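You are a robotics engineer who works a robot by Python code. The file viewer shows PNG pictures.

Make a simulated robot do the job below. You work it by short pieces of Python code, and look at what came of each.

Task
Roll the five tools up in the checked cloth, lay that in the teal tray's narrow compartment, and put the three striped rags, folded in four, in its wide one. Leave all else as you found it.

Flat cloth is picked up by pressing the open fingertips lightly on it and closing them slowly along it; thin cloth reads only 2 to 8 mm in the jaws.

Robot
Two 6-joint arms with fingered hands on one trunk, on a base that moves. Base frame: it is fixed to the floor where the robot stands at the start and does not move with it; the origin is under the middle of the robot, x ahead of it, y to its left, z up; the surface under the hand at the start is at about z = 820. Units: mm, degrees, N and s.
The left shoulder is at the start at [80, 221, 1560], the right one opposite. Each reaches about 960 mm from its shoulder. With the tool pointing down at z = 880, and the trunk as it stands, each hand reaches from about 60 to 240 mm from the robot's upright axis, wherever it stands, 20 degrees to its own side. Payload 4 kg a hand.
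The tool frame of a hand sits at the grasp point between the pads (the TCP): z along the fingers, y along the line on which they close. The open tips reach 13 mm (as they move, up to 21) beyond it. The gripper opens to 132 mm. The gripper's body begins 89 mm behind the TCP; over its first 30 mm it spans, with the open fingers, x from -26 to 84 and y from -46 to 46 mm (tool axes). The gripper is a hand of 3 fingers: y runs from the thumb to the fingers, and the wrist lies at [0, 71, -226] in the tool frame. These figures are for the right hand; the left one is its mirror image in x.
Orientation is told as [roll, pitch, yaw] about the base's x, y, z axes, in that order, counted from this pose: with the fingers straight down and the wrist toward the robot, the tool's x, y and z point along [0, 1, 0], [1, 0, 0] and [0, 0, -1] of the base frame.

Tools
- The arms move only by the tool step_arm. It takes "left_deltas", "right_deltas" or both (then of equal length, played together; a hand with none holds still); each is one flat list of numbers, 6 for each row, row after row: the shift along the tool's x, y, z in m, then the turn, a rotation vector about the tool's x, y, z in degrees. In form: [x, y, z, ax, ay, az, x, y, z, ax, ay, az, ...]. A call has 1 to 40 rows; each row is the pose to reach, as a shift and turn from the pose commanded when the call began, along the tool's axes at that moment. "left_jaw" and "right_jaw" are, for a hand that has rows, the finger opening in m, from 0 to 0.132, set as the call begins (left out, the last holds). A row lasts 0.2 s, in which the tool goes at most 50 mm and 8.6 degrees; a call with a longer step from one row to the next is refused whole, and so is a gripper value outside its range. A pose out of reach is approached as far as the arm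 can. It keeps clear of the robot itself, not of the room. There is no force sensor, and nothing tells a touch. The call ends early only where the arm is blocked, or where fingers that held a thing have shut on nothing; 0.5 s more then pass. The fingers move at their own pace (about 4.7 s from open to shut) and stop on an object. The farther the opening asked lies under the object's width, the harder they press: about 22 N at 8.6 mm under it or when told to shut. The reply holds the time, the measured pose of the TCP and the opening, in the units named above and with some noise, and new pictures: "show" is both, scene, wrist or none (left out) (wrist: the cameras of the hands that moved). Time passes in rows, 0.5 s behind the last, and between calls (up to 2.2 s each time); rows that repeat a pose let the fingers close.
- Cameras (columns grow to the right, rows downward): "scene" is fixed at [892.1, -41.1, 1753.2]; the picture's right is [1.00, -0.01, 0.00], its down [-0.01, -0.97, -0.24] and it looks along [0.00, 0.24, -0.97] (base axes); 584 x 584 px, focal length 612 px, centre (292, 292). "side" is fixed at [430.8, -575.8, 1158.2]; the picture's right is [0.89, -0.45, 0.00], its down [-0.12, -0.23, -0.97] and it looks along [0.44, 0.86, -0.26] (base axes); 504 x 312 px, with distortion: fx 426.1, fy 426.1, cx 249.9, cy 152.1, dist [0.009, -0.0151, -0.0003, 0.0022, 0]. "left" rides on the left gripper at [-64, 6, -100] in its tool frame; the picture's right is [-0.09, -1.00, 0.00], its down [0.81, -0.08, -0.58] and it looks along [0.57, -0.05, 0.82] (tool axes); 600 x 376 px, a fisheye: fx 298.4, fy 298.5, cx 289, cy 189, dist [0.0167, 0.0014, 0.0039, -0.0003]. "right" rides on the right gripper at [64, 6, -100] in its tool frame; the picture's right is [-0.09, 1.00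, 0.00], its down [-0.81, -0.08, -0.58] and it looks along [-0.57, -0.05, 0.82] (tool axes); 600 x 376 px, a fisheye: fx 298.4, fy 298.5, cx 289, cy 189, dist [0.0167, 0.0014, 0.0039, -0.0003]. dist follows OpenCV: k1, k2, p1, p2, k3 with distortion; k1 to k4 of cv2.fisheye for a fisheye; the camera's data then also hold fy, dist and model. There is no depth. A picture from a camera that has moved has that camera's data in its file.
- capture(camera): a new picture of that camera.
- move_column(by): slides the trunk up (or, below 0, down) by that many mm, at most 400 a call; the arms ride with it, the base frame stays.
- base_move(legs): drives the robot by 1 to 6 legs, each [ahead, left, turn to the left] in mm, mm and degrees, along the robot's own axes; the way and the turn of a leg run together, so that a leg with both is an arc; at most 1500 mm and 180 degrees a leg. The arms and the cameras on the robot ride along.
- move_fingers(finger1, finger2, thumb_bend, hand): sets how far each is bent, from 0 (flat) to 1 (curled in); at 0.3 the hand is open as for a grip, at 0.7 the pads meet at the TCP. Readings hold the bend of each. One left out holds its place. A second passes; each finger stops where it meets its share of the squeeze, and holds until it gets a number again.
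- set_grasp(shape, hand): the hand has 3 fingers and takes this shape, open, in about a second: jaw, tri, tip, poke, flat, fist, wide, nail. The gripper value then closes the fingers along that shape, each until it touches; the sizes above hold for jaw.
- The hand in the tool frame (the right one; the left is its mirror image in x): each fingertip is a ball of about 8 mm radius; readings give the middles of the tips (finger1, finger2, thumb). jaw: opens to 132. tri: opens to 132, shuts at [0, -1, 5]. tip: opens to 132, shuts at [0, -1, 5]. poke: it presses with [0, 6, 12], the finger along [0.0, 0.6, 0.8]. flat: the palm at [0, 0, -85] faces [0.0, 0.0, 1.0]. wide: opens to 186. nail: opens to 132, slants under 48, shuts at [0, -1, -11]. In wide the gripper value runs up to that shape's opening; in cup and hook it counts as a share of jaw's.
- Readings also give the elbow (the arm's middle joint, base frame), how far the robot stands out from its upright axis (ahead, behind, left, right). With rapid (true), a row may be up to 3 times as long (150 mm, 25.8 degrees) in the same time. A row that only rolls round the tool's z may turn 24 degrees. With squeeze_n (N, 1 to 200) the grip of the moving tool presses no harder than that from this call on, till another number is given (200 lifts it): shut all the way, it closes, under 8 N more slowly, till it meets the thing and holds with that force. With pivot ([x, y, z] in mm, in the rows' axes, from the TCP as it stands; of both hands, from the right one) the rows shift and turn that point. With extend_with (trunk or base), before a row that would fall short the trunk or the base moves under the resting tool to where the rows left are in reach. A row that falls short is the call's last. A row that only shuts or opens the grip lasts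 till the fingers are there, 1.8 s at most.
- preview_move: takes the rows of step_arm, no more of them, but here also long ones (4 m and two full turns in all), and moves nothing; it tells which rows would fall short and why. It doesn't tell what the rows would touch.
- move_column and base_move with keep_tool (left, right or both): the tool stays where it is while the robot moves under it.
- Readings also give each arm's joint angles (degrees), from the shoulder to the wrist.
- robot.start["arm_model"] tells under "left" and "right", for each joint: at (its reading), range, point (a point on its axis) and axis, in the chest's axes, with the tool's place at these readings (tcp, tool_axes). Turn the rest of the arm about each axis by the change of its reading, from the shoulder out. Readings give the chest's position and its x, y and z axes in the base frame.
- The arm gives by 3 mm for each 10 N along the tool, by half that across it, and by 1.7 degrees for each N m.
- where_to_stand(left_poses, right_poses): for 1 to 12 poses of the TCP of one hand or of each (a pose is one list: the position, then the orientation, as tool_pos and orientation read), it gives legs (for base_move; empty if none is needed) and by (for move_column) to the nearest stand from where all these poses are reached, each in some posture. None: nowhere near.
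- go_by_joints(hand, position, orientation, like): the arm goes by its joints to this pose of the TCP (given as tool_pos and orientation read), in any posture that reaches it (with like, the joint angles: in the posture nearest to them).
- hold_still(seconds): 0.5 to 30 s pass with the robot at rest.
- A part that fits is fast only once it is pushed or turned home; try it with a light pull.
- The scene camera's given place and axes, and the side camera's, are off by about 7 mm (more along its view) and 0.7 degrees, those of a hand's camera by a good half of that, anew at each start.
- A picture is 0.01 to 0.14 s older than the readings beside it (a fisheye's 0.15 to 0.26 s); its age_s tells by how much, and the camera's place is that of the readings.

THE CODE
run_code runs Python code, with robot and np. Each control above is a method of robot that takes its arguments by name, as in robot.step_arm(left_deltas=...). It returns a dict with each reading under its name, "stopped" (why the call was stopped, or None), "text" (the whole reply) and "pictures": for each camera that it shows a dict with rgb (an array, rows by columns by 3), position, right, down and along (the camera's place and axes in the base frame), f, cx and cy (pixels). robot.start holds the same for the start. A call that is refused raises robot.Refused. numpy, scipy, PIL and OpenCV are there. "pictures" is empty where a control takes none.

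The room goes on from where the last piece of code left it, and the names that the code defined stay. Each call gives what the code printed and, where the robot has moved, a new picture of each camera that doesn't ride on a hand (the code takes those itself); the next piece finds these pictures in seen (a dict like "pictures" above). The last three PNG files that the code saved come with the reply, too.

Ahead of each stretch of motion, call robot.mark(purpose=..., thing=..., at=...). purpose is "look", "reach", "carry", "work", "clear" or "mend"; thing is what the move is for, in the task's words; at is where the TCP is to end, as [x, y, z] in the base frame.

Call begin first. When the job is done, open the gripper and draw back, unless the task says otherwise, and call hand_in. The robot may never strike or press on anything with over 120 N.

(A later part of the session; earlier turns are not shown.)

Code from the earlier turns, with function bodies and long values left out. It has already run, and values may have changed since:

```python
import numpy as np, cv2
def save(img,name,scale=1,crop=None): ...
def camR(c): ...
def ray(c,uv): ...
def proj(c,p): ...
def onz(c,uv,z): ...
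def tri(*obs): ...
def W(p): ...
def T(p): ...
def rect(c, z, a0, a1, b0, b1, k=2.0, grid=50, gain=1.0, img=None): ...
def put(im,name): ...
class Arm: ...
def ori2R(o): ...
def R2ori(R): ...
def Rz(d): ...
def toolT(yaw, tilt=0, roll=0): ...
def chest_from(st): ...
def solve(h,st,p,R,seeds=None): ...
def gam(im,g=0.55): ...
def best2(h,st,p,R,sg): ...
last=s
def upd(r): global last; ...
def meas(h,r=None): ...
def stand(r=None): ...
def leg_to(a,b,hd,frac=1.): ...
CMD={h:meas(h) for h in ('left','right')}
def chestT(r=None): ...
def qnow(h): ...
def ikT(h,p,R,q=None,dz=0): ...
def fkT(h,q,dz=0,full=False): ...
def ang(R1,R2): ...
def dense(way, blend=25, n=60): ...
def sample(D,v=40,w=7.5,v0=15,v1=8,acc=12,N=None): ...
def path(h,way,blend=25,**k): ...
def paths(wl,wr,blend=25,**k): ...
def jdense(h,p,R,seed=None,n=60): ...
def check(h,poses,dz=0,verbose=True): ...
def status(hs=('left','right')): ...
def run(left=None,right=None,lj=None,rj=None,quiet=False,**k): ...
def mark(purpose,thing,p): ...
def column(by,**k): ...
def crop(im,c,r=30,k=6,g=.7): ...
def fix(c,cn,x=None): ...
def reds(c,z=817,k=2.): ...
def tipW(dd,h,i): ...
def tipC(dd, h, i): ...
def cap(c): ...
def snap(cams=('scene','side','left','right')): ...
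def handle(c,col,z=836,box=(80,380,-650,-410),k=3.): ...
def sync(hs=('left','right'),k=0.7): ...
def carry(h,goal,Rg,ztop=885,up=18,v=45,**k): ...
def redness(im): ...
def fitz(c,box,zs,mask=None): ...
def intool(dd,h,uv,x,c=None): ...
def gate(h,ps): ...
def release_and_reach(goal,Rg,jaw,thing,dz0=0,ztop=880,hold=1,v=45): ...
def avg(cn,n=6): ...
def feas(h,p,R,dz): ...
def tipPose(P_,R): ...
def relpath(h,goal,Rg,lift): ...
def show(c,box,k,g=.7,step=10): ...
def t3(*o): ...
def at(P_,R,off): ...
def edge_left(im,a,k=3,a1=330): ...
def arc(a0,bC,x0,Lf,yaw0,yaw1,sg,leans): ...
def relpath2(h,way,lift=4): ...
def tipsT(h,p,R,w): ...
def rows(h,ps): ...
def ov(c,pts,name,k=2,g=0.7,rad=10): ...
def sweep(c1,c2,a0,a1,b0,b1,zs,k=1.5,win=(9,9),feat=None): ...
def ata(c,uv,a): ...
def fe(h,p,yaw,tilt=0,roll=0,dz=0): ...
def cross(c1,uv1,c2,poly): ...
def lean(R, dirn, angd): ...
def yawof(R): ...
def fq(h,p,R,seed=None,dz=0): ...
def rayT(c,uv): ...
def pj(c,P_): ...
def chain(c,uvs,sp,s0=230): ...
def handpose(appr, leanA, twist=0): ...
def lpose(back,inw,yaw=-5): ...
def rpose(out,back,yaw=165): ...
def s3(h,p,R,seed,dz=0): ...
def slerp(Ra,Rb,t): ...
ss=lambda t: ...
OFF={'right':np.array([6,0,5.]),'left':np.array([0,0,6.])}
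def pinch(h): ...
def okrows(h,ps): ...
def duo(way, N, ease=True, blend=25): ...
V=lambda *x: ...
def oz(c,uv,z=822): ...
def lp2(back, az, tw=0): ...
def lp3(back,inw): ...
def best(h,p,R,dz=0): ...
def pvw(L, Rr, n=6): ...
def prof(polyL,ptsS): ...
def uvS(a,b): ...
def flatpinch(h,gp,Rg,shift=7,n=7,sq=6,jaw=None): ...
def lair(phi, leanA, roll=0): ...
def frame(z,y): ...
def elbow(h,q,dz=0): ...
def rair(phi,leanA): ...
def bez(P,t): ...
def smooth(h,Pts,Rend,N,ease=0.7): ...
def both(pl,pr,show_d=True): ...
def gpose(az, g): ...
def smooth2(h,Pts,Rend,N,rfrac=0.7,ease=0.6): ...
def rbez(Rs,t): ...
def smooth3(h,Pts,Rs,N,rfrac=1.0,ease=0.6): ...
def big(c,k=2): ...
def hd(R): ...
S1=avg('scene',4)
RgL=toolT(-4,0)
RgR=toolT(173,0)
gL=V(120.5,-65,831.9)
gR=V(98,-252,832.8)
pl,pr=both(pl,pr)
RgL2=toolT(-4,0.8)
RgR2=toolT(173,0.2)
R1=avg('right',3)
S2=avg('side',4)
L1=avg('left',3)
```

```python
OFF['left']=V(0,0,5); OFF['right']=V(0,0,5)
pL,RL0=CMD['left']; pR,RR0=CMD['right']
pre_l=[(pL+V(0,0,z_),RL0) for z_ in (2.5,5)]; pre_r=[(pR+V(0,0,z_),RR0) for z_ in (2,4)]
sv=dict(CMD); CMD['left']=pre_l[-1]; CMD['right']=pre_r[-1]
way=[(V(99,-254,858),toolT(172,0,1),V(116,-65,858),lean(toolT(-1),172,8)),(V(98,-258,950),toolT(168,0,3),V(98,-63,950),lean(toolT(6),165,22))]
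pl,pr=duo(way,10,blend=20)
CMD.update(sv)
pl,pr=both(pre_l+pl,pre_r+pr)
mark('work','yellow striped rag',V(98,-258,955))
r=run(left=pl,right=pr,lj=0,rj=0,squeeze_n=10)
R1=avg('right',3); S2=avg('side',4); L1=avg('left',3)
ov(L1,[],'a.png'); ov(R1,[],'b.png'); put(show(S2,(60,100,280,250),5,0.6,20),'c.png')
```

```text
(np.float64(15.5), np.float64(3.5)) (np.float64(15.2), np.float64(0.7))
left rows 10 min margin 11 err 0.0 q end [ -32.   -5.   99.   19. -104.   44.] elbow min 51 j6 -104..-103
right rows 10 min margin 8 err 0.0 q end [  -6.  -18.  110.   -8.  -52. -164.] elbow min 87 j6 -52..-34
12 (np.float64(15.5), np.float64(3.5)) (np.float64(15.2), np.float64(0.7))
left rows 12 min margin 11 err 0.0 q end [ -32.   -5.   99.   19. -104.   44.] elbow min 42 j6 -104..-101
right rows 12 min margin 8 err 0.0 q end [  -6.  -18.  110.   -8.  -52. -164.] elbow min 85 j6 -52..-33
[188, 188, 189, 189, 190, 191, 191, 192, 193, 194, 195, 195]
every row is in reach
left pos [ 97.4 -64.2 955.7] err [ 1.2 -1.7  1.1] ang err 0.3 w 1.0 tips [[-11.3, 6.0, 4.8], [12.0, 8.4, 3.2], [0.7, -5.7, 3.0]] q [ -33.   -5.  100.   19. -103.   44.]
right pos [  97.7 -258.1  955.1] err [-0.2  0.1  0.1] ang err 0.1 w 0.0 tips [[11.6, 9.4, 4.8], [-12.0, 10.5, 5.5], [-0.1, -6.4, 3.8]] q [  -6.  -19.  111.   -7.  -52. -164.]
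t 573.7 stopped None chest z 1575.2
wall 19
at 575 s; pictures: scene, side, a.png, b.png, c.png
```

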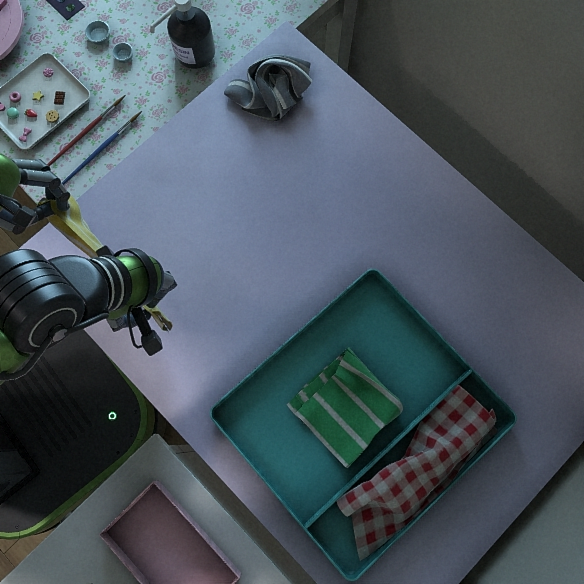

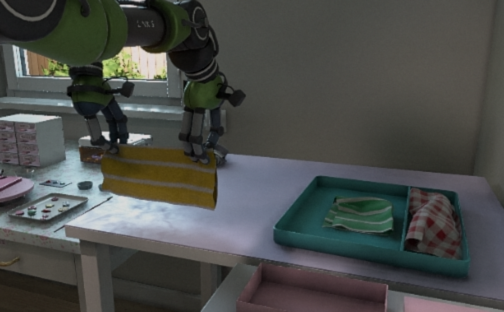

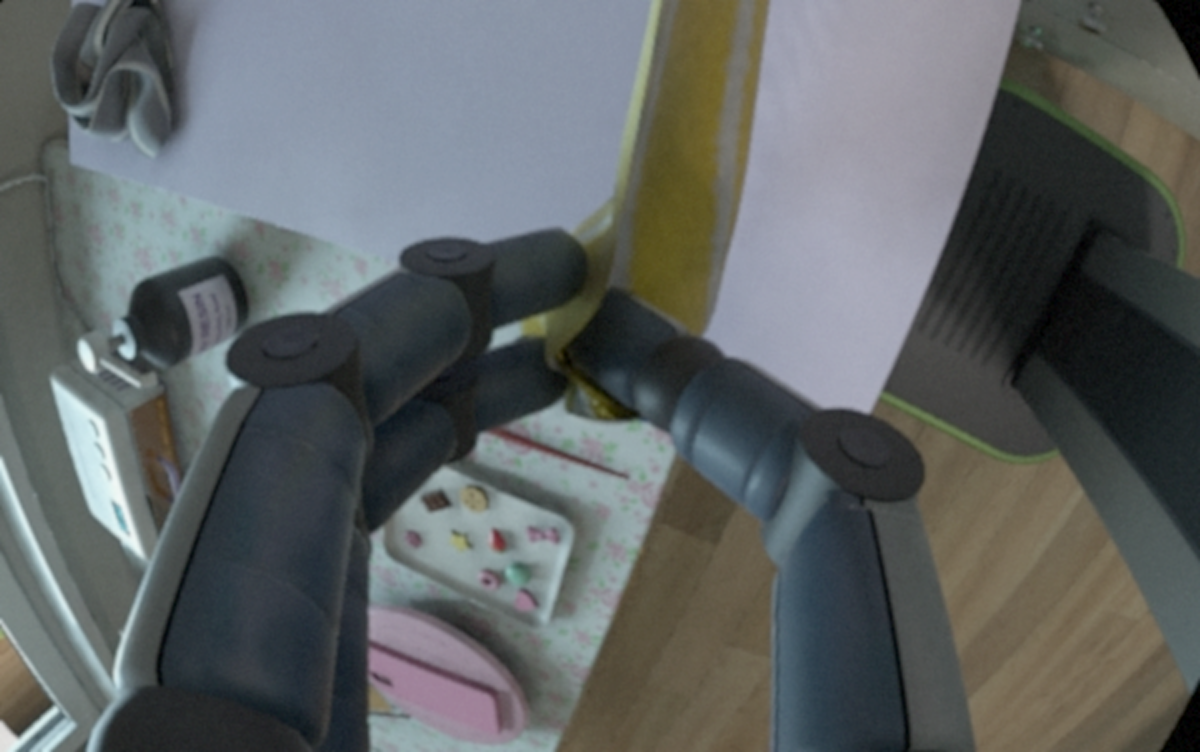

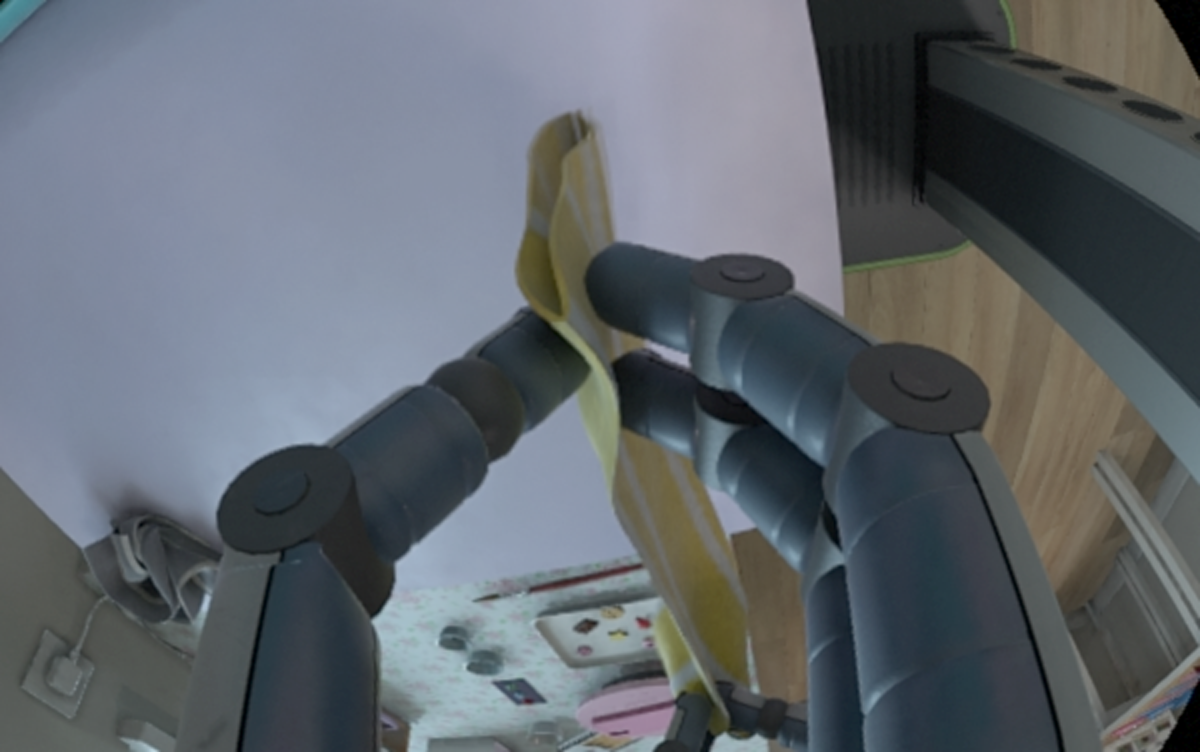

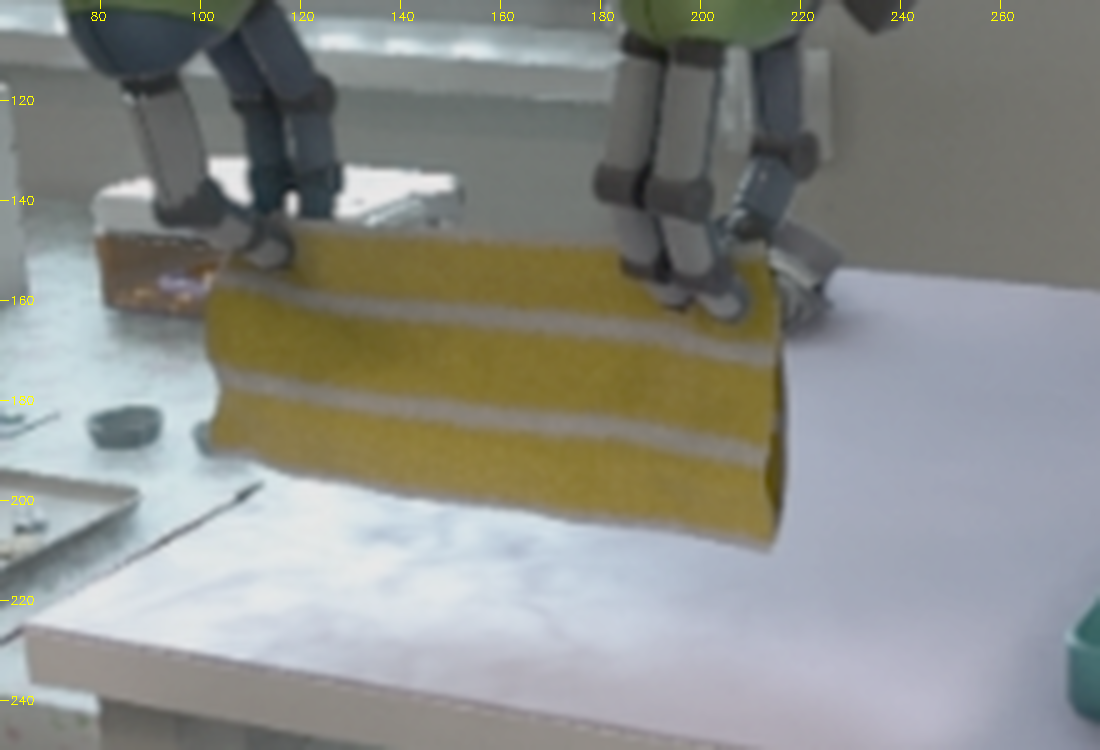

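```python
R1=avg('right',6); S2=avg('side',10); S1=avg('scene',6)
put(show(R1,(270,220,420,376),6.5,0.7,10),'a.png'); put(show(S2,(90,135,230,220),8,0.6,10),'b.png'); put(show(S1,(30,180,190,345),6,0.7,10),'c.png')
print(ata(S2,(160,201.5),98),ata(S2,(214,210),98),ata(S2,(102,189),90),ata(S2,(160,147),98))
```

```text
[  98. -158.  852.] [  98. -276.  850.] [ 90. -27. 865.] [  98. -165.  964.]
at 575 s; pictures: a.png, b.png, c.png
```

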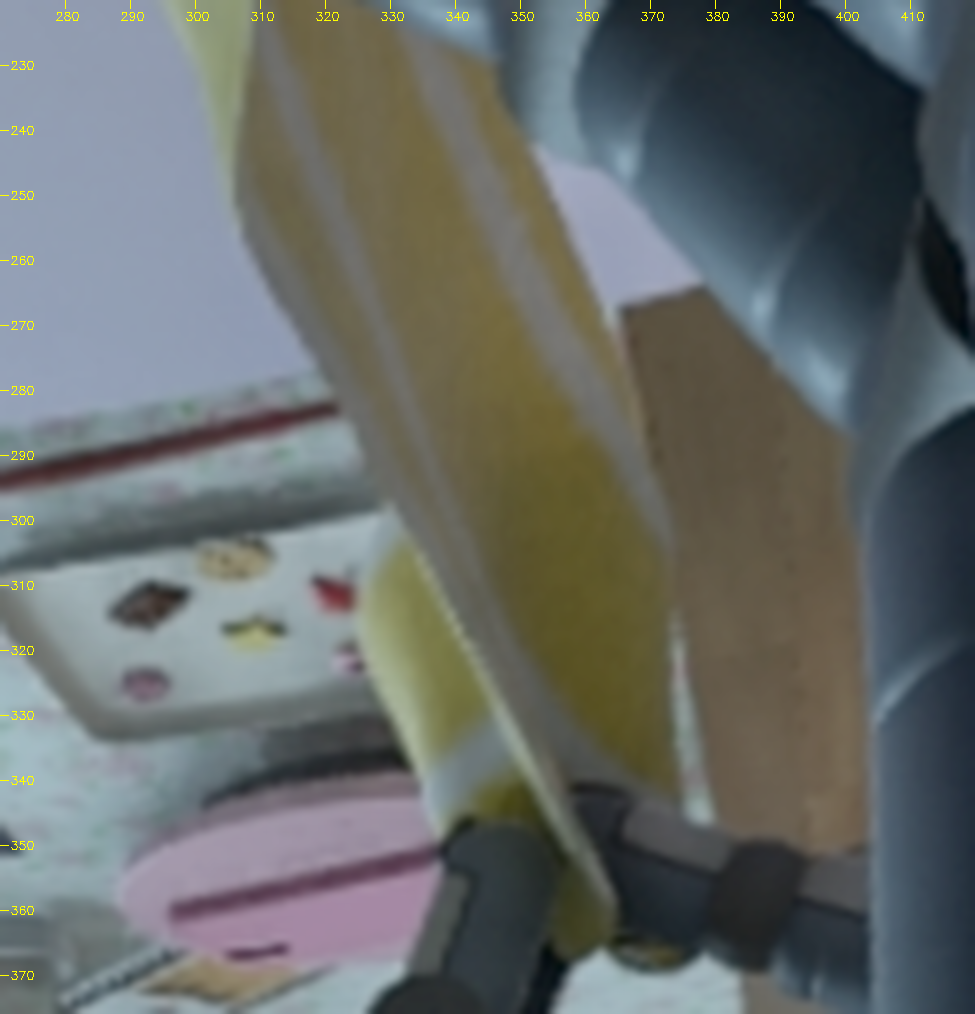

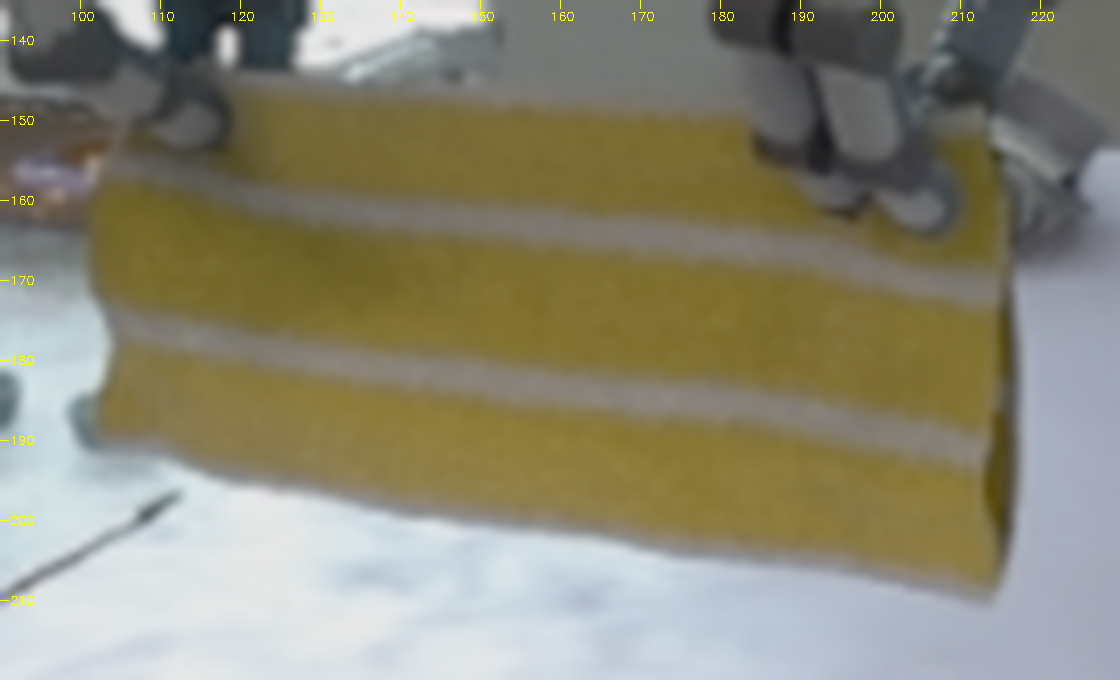

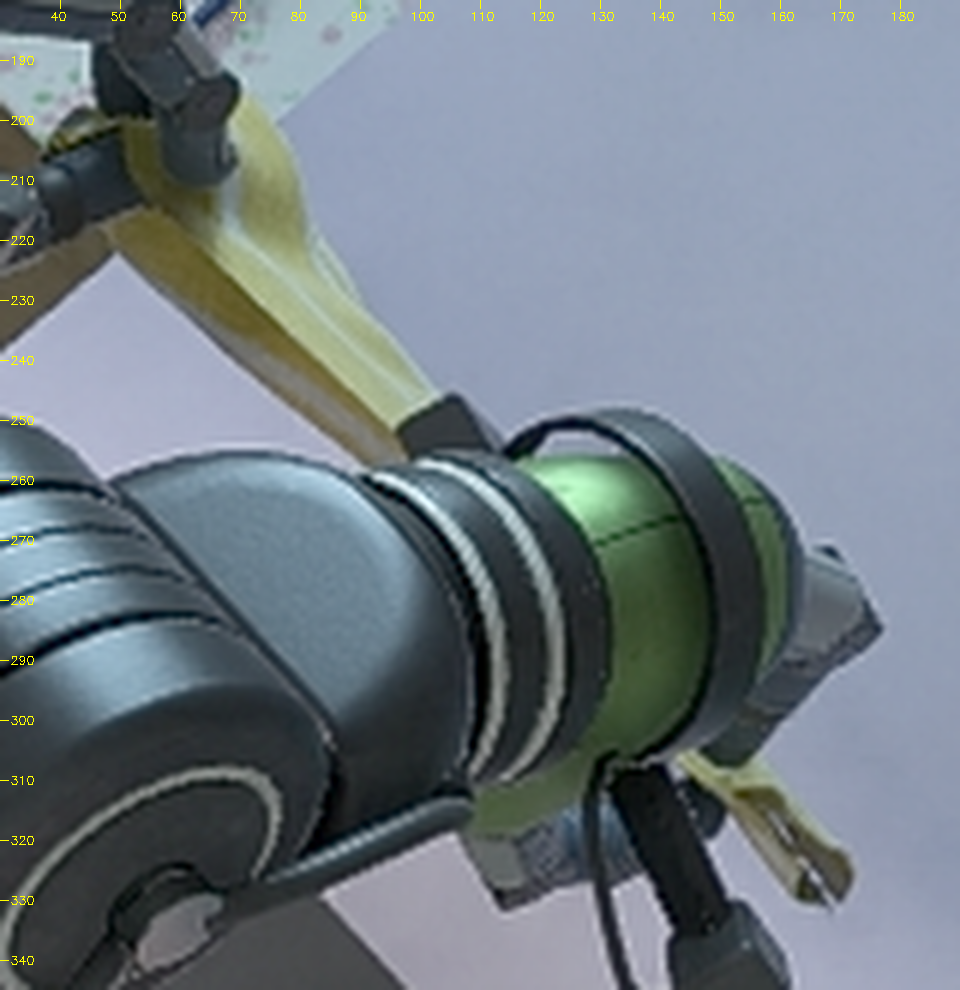

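```python
RLe=lean(toolT(10),160,20); RRe=toolT(157,0,5)
RLf=lean(toolT(2),175,4); RRf=toolT(172,0,0)
way=[(V(20,-260,946),toolT(162,0,4),V(20,-63,946),RLe),(V(-36,-260,938),RRe,V(-36,-63,938),RLe),(V(-40,-260,896),RRe,V(-40,-63,896),RLe),(V(35,-260,886),toolT(163,0,3),V(35,-63,886),slerp(RLe,RLf,0.3)),(V(100,-260,852),toolT(168,0,1),V(100,-63,852),slerp(RLe,RLf,0.7)),(V(152,-260,835),RRf,V(152,-63,835),RLf)]
pl,pr=duo(way,28,blend=16)
t=robot.preview_move(left_deltas=rows('left',pl),right_deltas=rows('right',pr))['text'].split('\n')[0]; print(t)
print(np.array([p for p,R in pr]).round(0)[6:20])
if t.startswith('every'):
    mark('work','yellow striped rag',V(152,-260,840))
    r=run(left=pl,right=pr)
    R1=avg('right',3); S2=avg('side',4); L1=avg('left',3)
    ov(L1,[],'a.png'); ov(R1,[],'b.png'); put(show(S2,(60,130,280,250),5,0.6,20),'c.png')
```

```text
(np.float64(17.2), np.float64(1.6)) (np.float64(17.2), np.float64(1.4))
left rows 28 min margin 12 err 0.0 q end [-26.  21.  45.  19. -98.  30.] elbow min 45 j6 -103..-88
right rows 28 min margin 9 err 0.0 q end [  -7.   -6.   79.  -11.  -35. -163.] elbow min 79 j6 -52..-35
every row is in reach
[[  26. -260.  951.]
 [  12. -260.  950.]
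 [  -3. -260.  948.]
 [ -19. -260.  945.]
 [ -34. -260.  938.]
 [ -38. -260.  922.]
 [ -37. -260.  906.]
 [ -22. -260.  899.]
 [  -5. -260.  896.]
 [  12. -260.  894.]
 [  29. -260.  891.]
 [  44. -260.  886.]
 [  58. -260.  879.]
 [  72. -260.  872.]]
left pos [153.2 -65.4 841. ] err [ 1.5 -2.5  1. ] ang err 0.7 w 1.0 tips [[-11.3, 6.0, 4.8], [12.0, 8.4, 3.2], [0.7, -5.7, 3.0]] q [-26.  20.  48.  20. -98.  30.]
right pos [ 152.1 -259.7  839.8] err [ 0.1  0.3 -0.2] ang err 0.2 w 0.0 tips [[11.6, 9.4, 4.8], [-12.0, 10.5, 5.5], [-0.1, -6.4, 3.8]] q [  -6.   -6.   80.  -10.  -34. -164.]
t 581.0 stopped None chest z 1575.2
wall 33
at 581 s; pictures: scene, side, a.png, b.png, c.png
```

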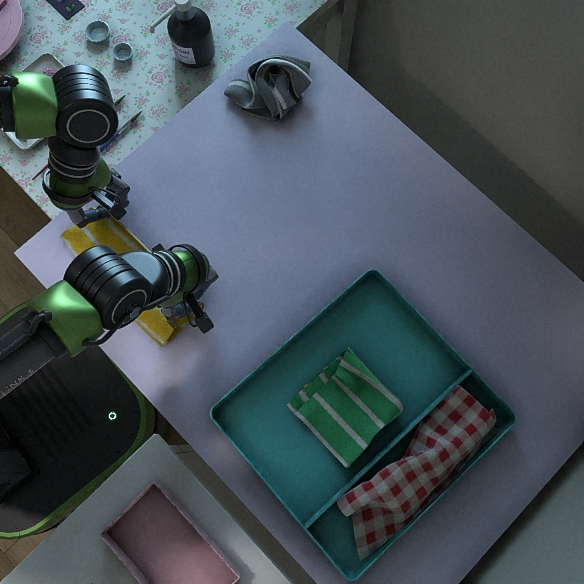

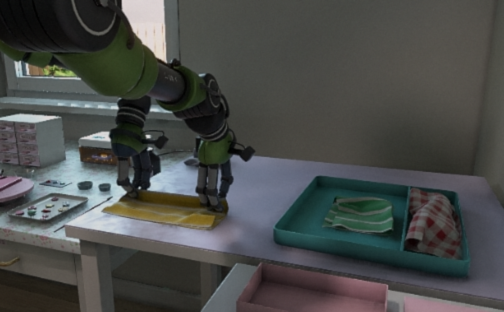

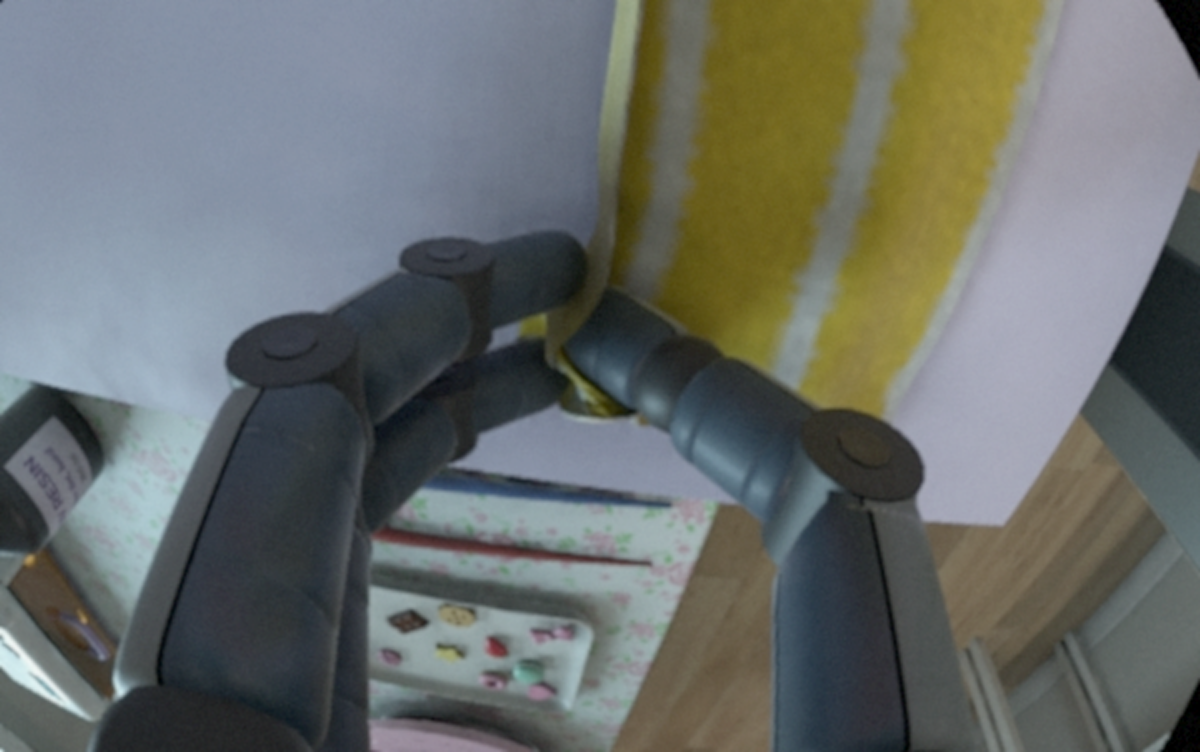

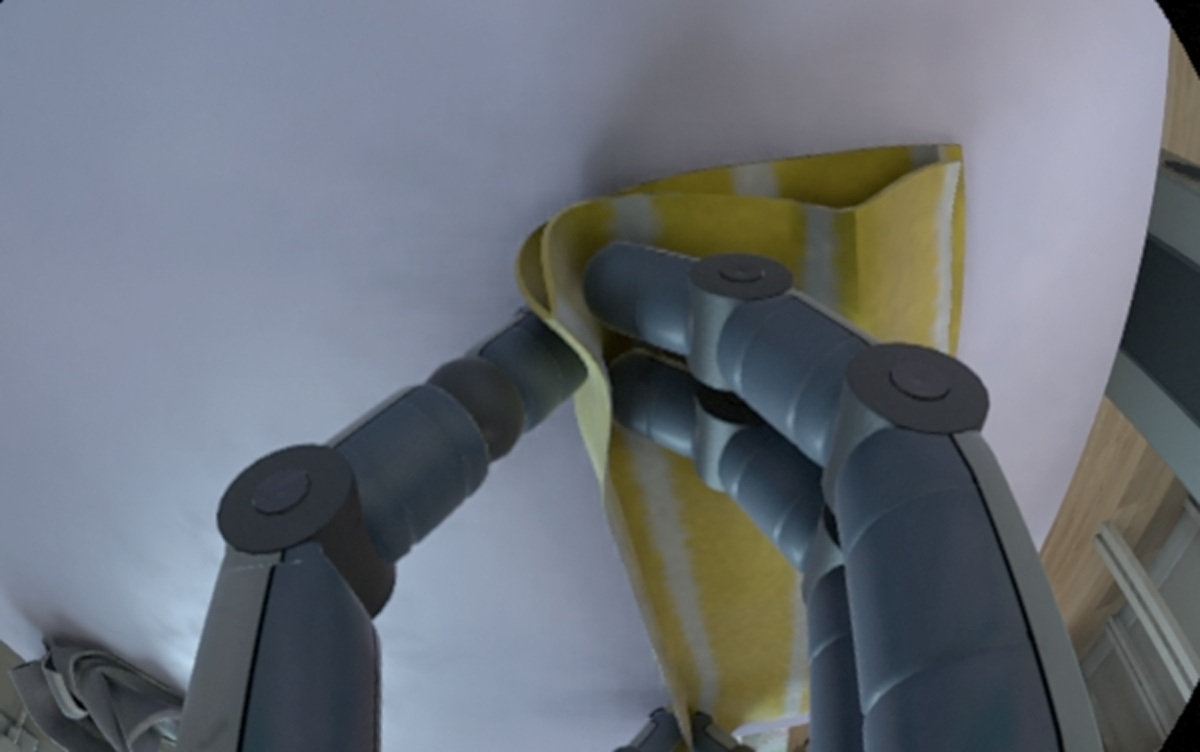

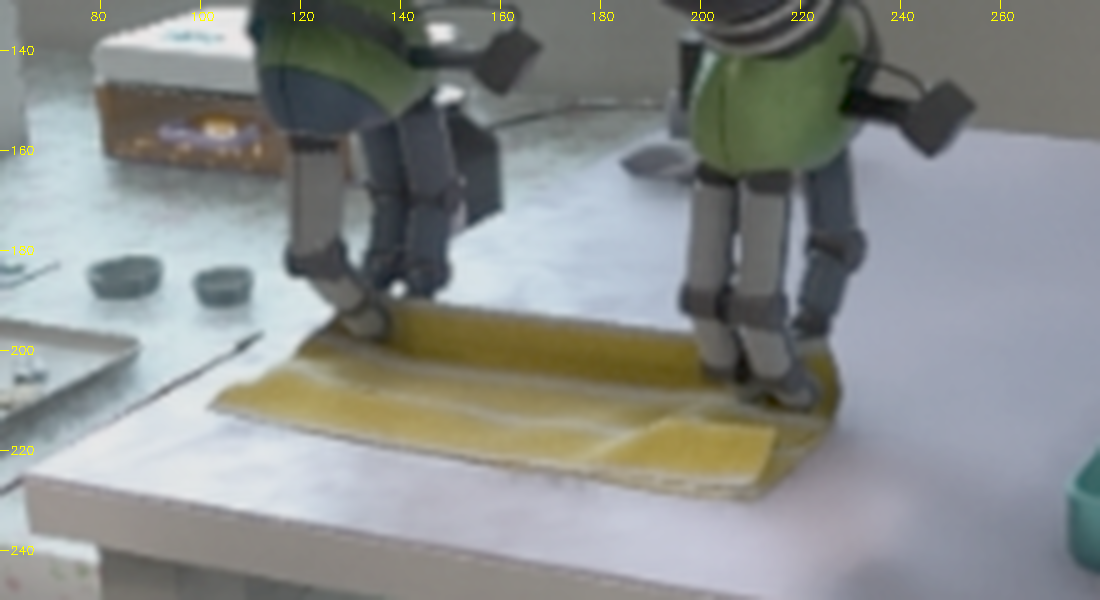

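```python
pL,RL0=CMD['left']; pR,RR0=CMD['right']
Rg=toolT(90,0); gp=V(112,-163,835)
pl=[(pL+V(d_,0,z_),slerp(RL0,lean(toolT(2),175,12),i/5)) for i,(d_,z_) in enumerate(((1,0),(4,0.5),(11,1),(20,2),(30,4),(38,10)))]
pr=[(pR+V(d_,0,z_),RR0) for d_,z_ in ((1,0),(4,0),(11,0),(20,0.5),(31,2),(41,8))]
pr+=sample(dense([pr[-1],(V(196,-254,880),toolT(162,0)),(V(150,-205,895),toolT(120,0)),(gp+V(0,0,42),Rg)],25),v=20,w=7.5,v0=10,v1=6,acc=5)
pl+=sample(dense([pl[-1],(V(194,-56,885),lean(toolT(8),172,18)),(V(190,0,925),lean(toolT(35),168,25)),(V(200,45,945),lean(toolT(55),170,25))],20),v=17,w=6,v0=10,v1=6,acc=5)
print(len(pl),len(pr))
pl,pr=both(pl,pr)
for dz in (0,-134): print([s3('right',p_,R_,None,dz) for p_,R_ in ((gp,Rg),(gp+V(0,-8,80),toolT(90,-7,3)),(V(160,-186,962),toolT(90,-13,9)),(V(300,-350,970),toolT(88,-10,6)))])
mark('clear','yellow striped rag',gp+V(0,0,42))
r=run(left=pl,right=pr,lj=28,rj=70)
L1=avg('left',3); R1=avg('right',3); S2=avg('side',5); S1=avg('scene',3)
put(rect(L1,824,30,230,-320,-10,3.6,20,1.2),'a.png')
put(rect(R1,824,30,230,-320,-10,3.6,20,1.2),'b.png')
put(show(S2,(80,150,250,240),6.5,0.6,10),'c.png')
```

```text
18 20
20 (np.float64(16.3), np.float64(5.8)) (np.float64(13.9), np.float64(7.2))
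left rows 20 min margin 17 err 0.0 q end [ -5.  -5.  95.  36. -86.  56.] elbow min 46 j6 -98..-86
right rows 20 min margin 8 err 0.0 q end [-31.   3.  77. -36. -98. -63.] elbow min 75 j6 -98..-35
[197, 197, 197, 197, 197, 197, 197, 197, 198, 202, 206, 210, 215, 221, 228, 235, 239, 240, 238, 236]
every row is in reach
['66/-35/-91/-59', '90/-32/-97/-69', '97/-28/-95/-74', '68/-30/-83/-90']
['95/-38/-110/-73', '112/-36/-115/-82!', '116/-31/-114/-85', '88/-30/-102/-101']
left pos [200.9  44.6 945.4] err [ 0.9 -0.4  0.4] ang err 0.4 w 28.6 tips [[-12.6, 22.5, 6.0], [12.1, 21.0, 5.0], [-0.5, -22.9, 4.1]] q [ -5.  -6.  96.  36. -85.  56.]
right pos [ 112.5 -163.   876.8] err [ 0.5  0.  -0.2] ang err 0.3 w 70.3 tips [[12.2, 43.4, 4.9], [-11.7, 43.0, 4.9], [-0.5, -44.5, 3.8]] q [-31.   2.  78. -36. -98. -64.]
t 585.9 stopped None chest z 1575.2
wall 12
at 586 s; pictures: scene, side, a.png, b.png, c.png
```

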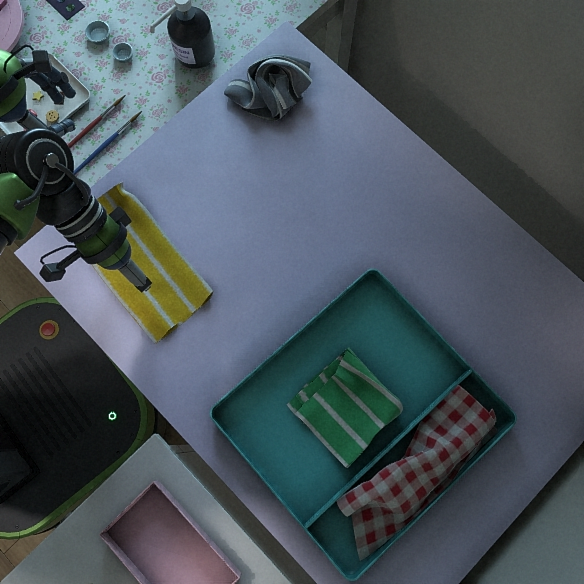

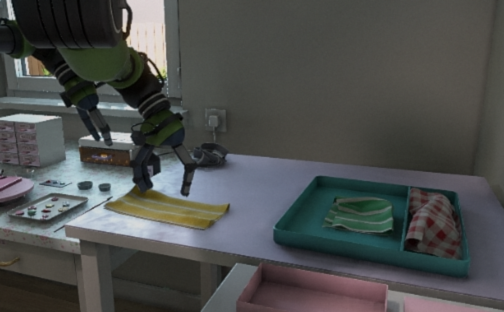

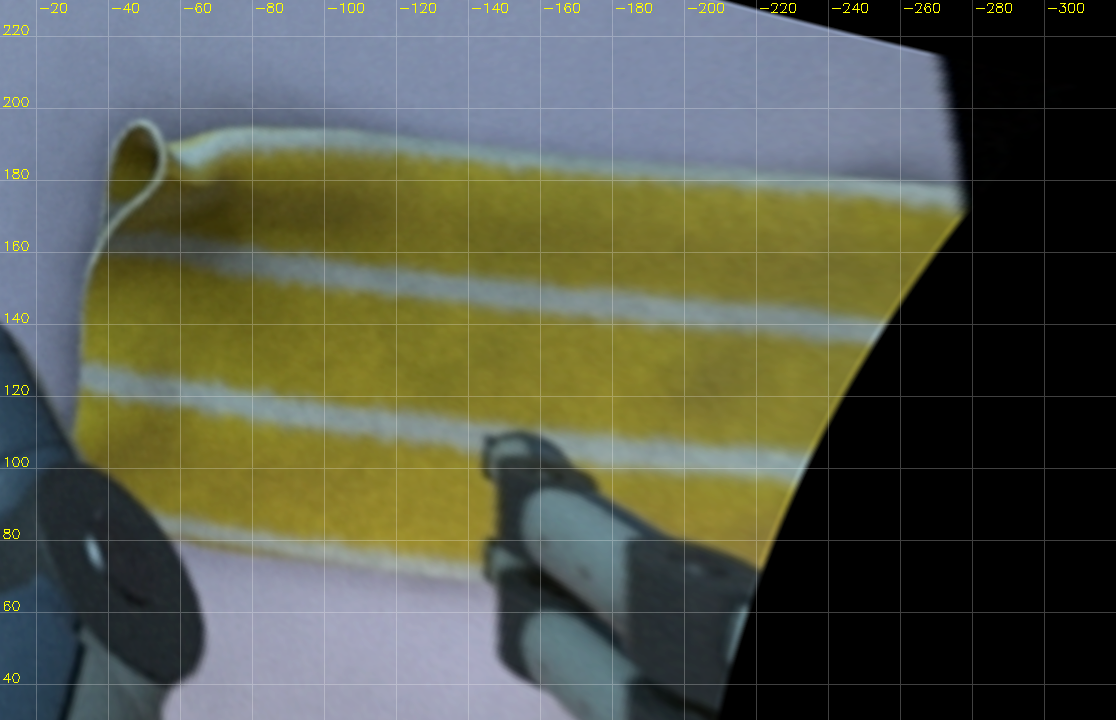

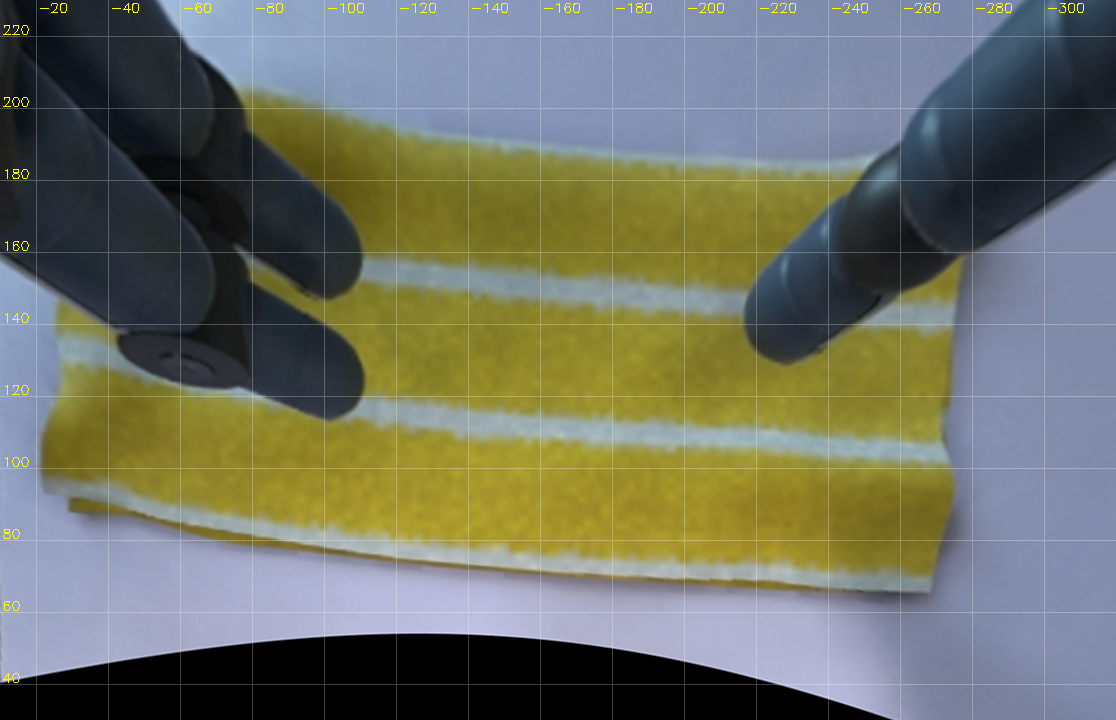

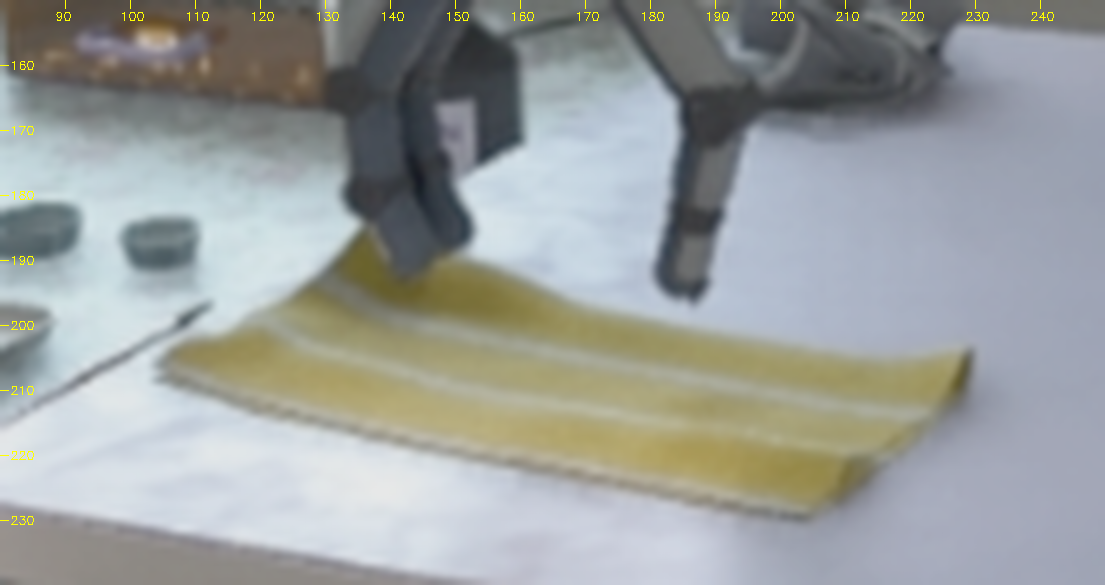

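```python
Rg=toolT(85,0.2); gp=V(122,-152,833.8)
pr=path('right',[(gp+V(0,0,10),Rg),(gp,Rg)],blend=6,v=12,w=5,v0=8,v1=2.5,acc=5); gate('right',pr)
mark('reach','yellow striped rag',gp)
run(right=pr)
p,Rm=meas('right'); print('  now',[(p+Rm@np.array(t_)).round(1) for t_ in last['right_fingertips']])
r=run(right=[(gp,Rg)]*14,rj=0,squeeze_n=7)
R1=avg('right',3); S2=avg('side',4); L1=avg('left',3)
ov(R1,[],'a.png'); put(rect(R1,824,30,230,-320,-10,3.6,20,1.2),'b.png'); put(show(S2,(80,150,250,240),6.5,0.6,10),'c.png')
```

```text
right rows 6 min margin 18 err 0.0 q end [-31.   9.  61. -34. -93. -54.] elbow min 61 j6 -97..-93
right pos [ 122.  -151.7  835.3] err [0.  0.3 1.5] ang err 0.4 w 70.3 tips [[12.2, 43.4, 4.9], [-11.7, 43.0, 4.9], [-0.5, -44.5, 3.8]] q [-31.   8.  63. -34. -93. -54.]
t 587.6 stopped None chest z 1575.3
wall 3
  now [array([ 113.7, -107.4,  830.4]), array([ 137.4, -109.8,  830.5]), array([ 118.7, -196. ,  831.4])]
right pos [ 122.9 -150.8  835.8] err [0.9 1.2 2. ] ang err 0.4 w 2.2 tips [[11.0, 9.0, 5.9], [-11.5, 6.8, 4.7], [0.0, -12.1, 4.2]] q [-31.   8.  63. -34. -94. -54.]
t 594.1 stopped None chest z 1575.2
wall 36
at 594 s; pictures: scene, side, a.png, b.png, c.png
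```

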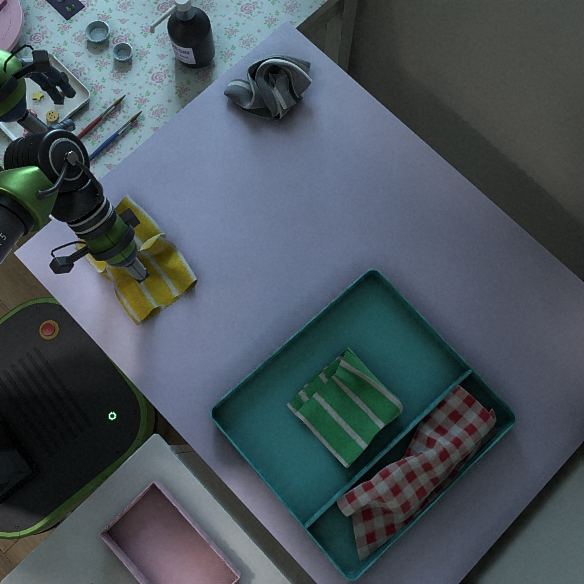

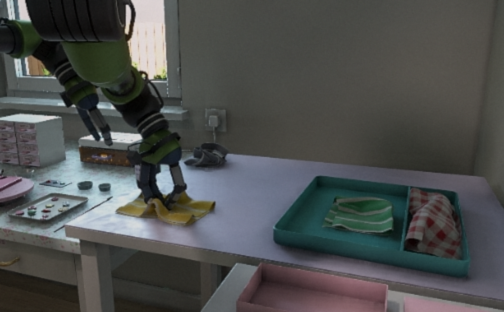

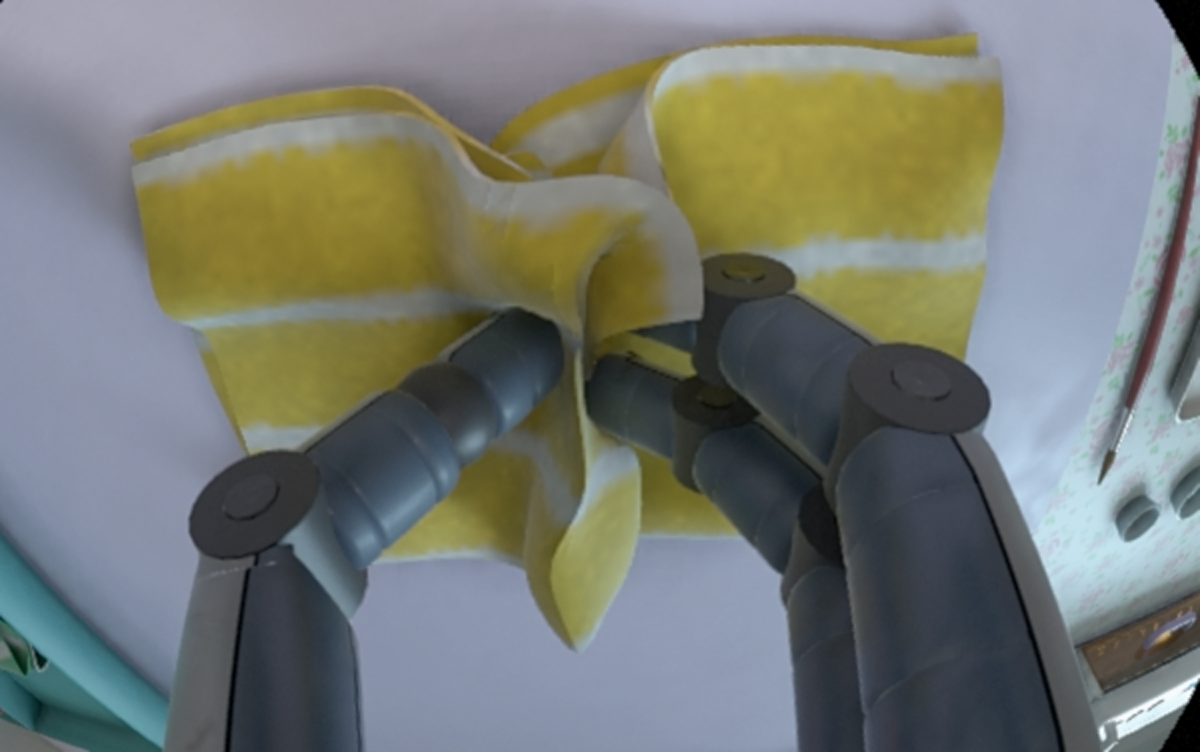

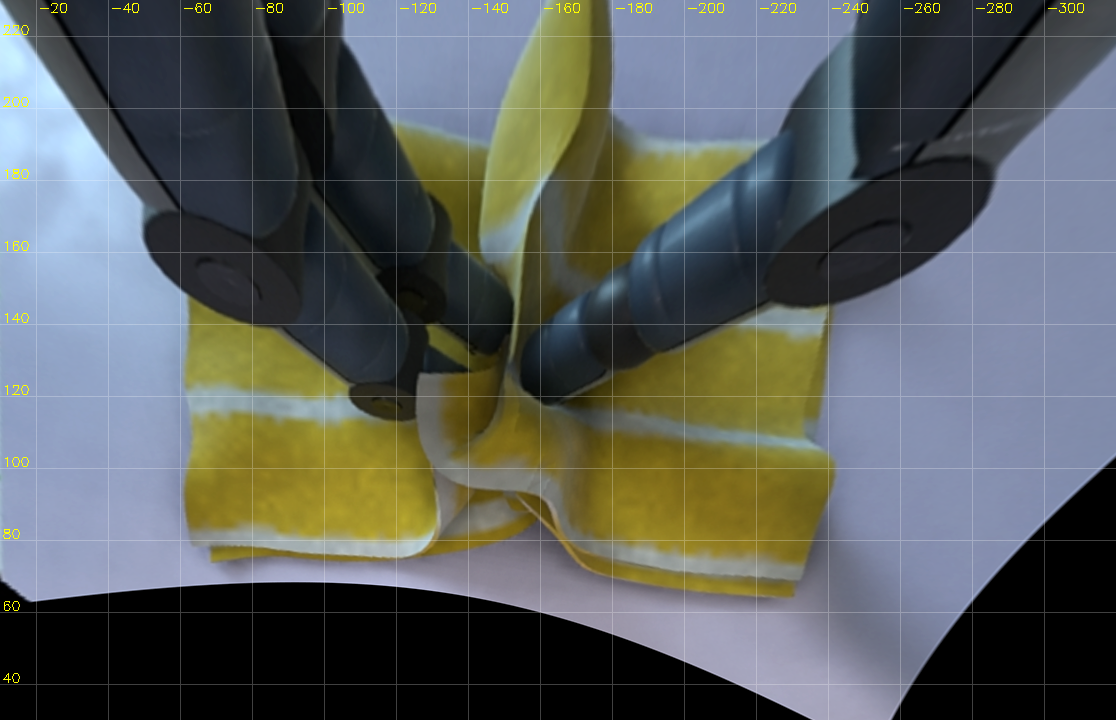

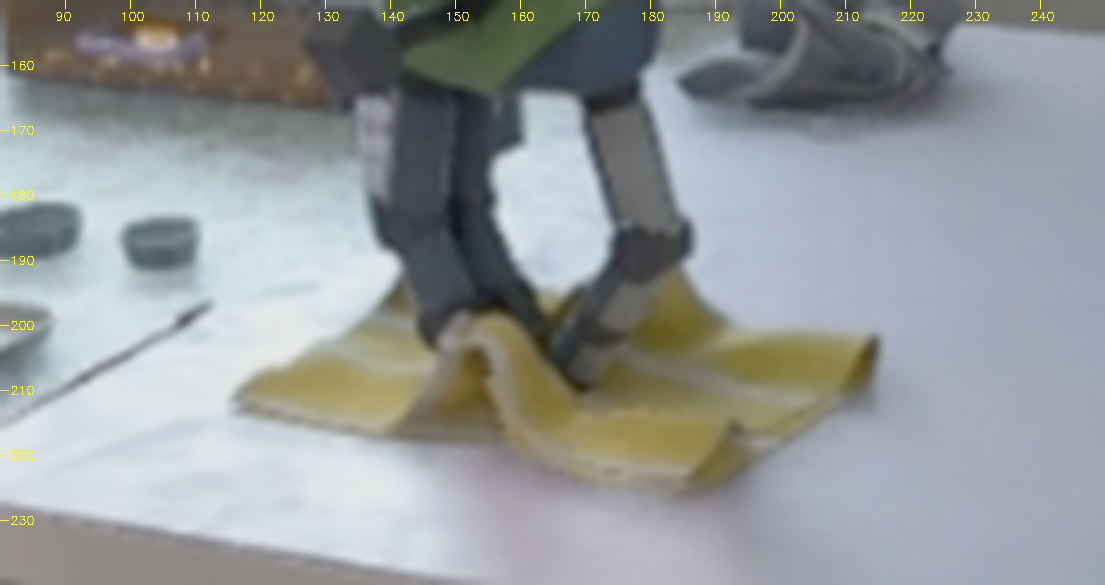

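```python
p0,R0=CMD['right']
Rt=toolT(86,-5,3)
pr=[(p0+V(0,0,2),R0),(p0+V(0,0,4),R0)]
pr+=sample(dense([pr[-1],(p0+V(0,-1,35),toolT(85,-2,1)),(p0+V(4,-6,88),Rt)],15),v=15,v0=4,v1=6,acc=4); gate('right',pr)
mark('work','yellow striped rag',pr[-1][0])
r=run(right=pr,rj=0,squeeze_n=9)
R1=avg('right',3); S1=avg('scene',3); S2=avg('side',4); L1=avg('left',2)
ov(R1,[],'a.png'); ov(L1,[],'b.png'); put(show(S2,(90,130,240,240),7,0.6,10),'c.png')
```

```text
right rows 11 min margin 13 err 0.0 q end [ -28.    1.   87.  -33. -102.  -64.] elbow min 62 j6 -102..-93
right pos [ 125.4 -158.   921.6] err [-0.6  0.  -0.2] ang err 0.3 w 1.7 tips [[11.0, 9.0, 5.9], [-11.9, 5.7, 6.2], [0.1, -10.7, 3.3]] q [ -29.    0.   88.  -33. -102.  -64.]
t 596.7 stopped None chest z 1575.2
wall 14
at 598 s; pictures: scene, side, a.png, b.png, c.png
```

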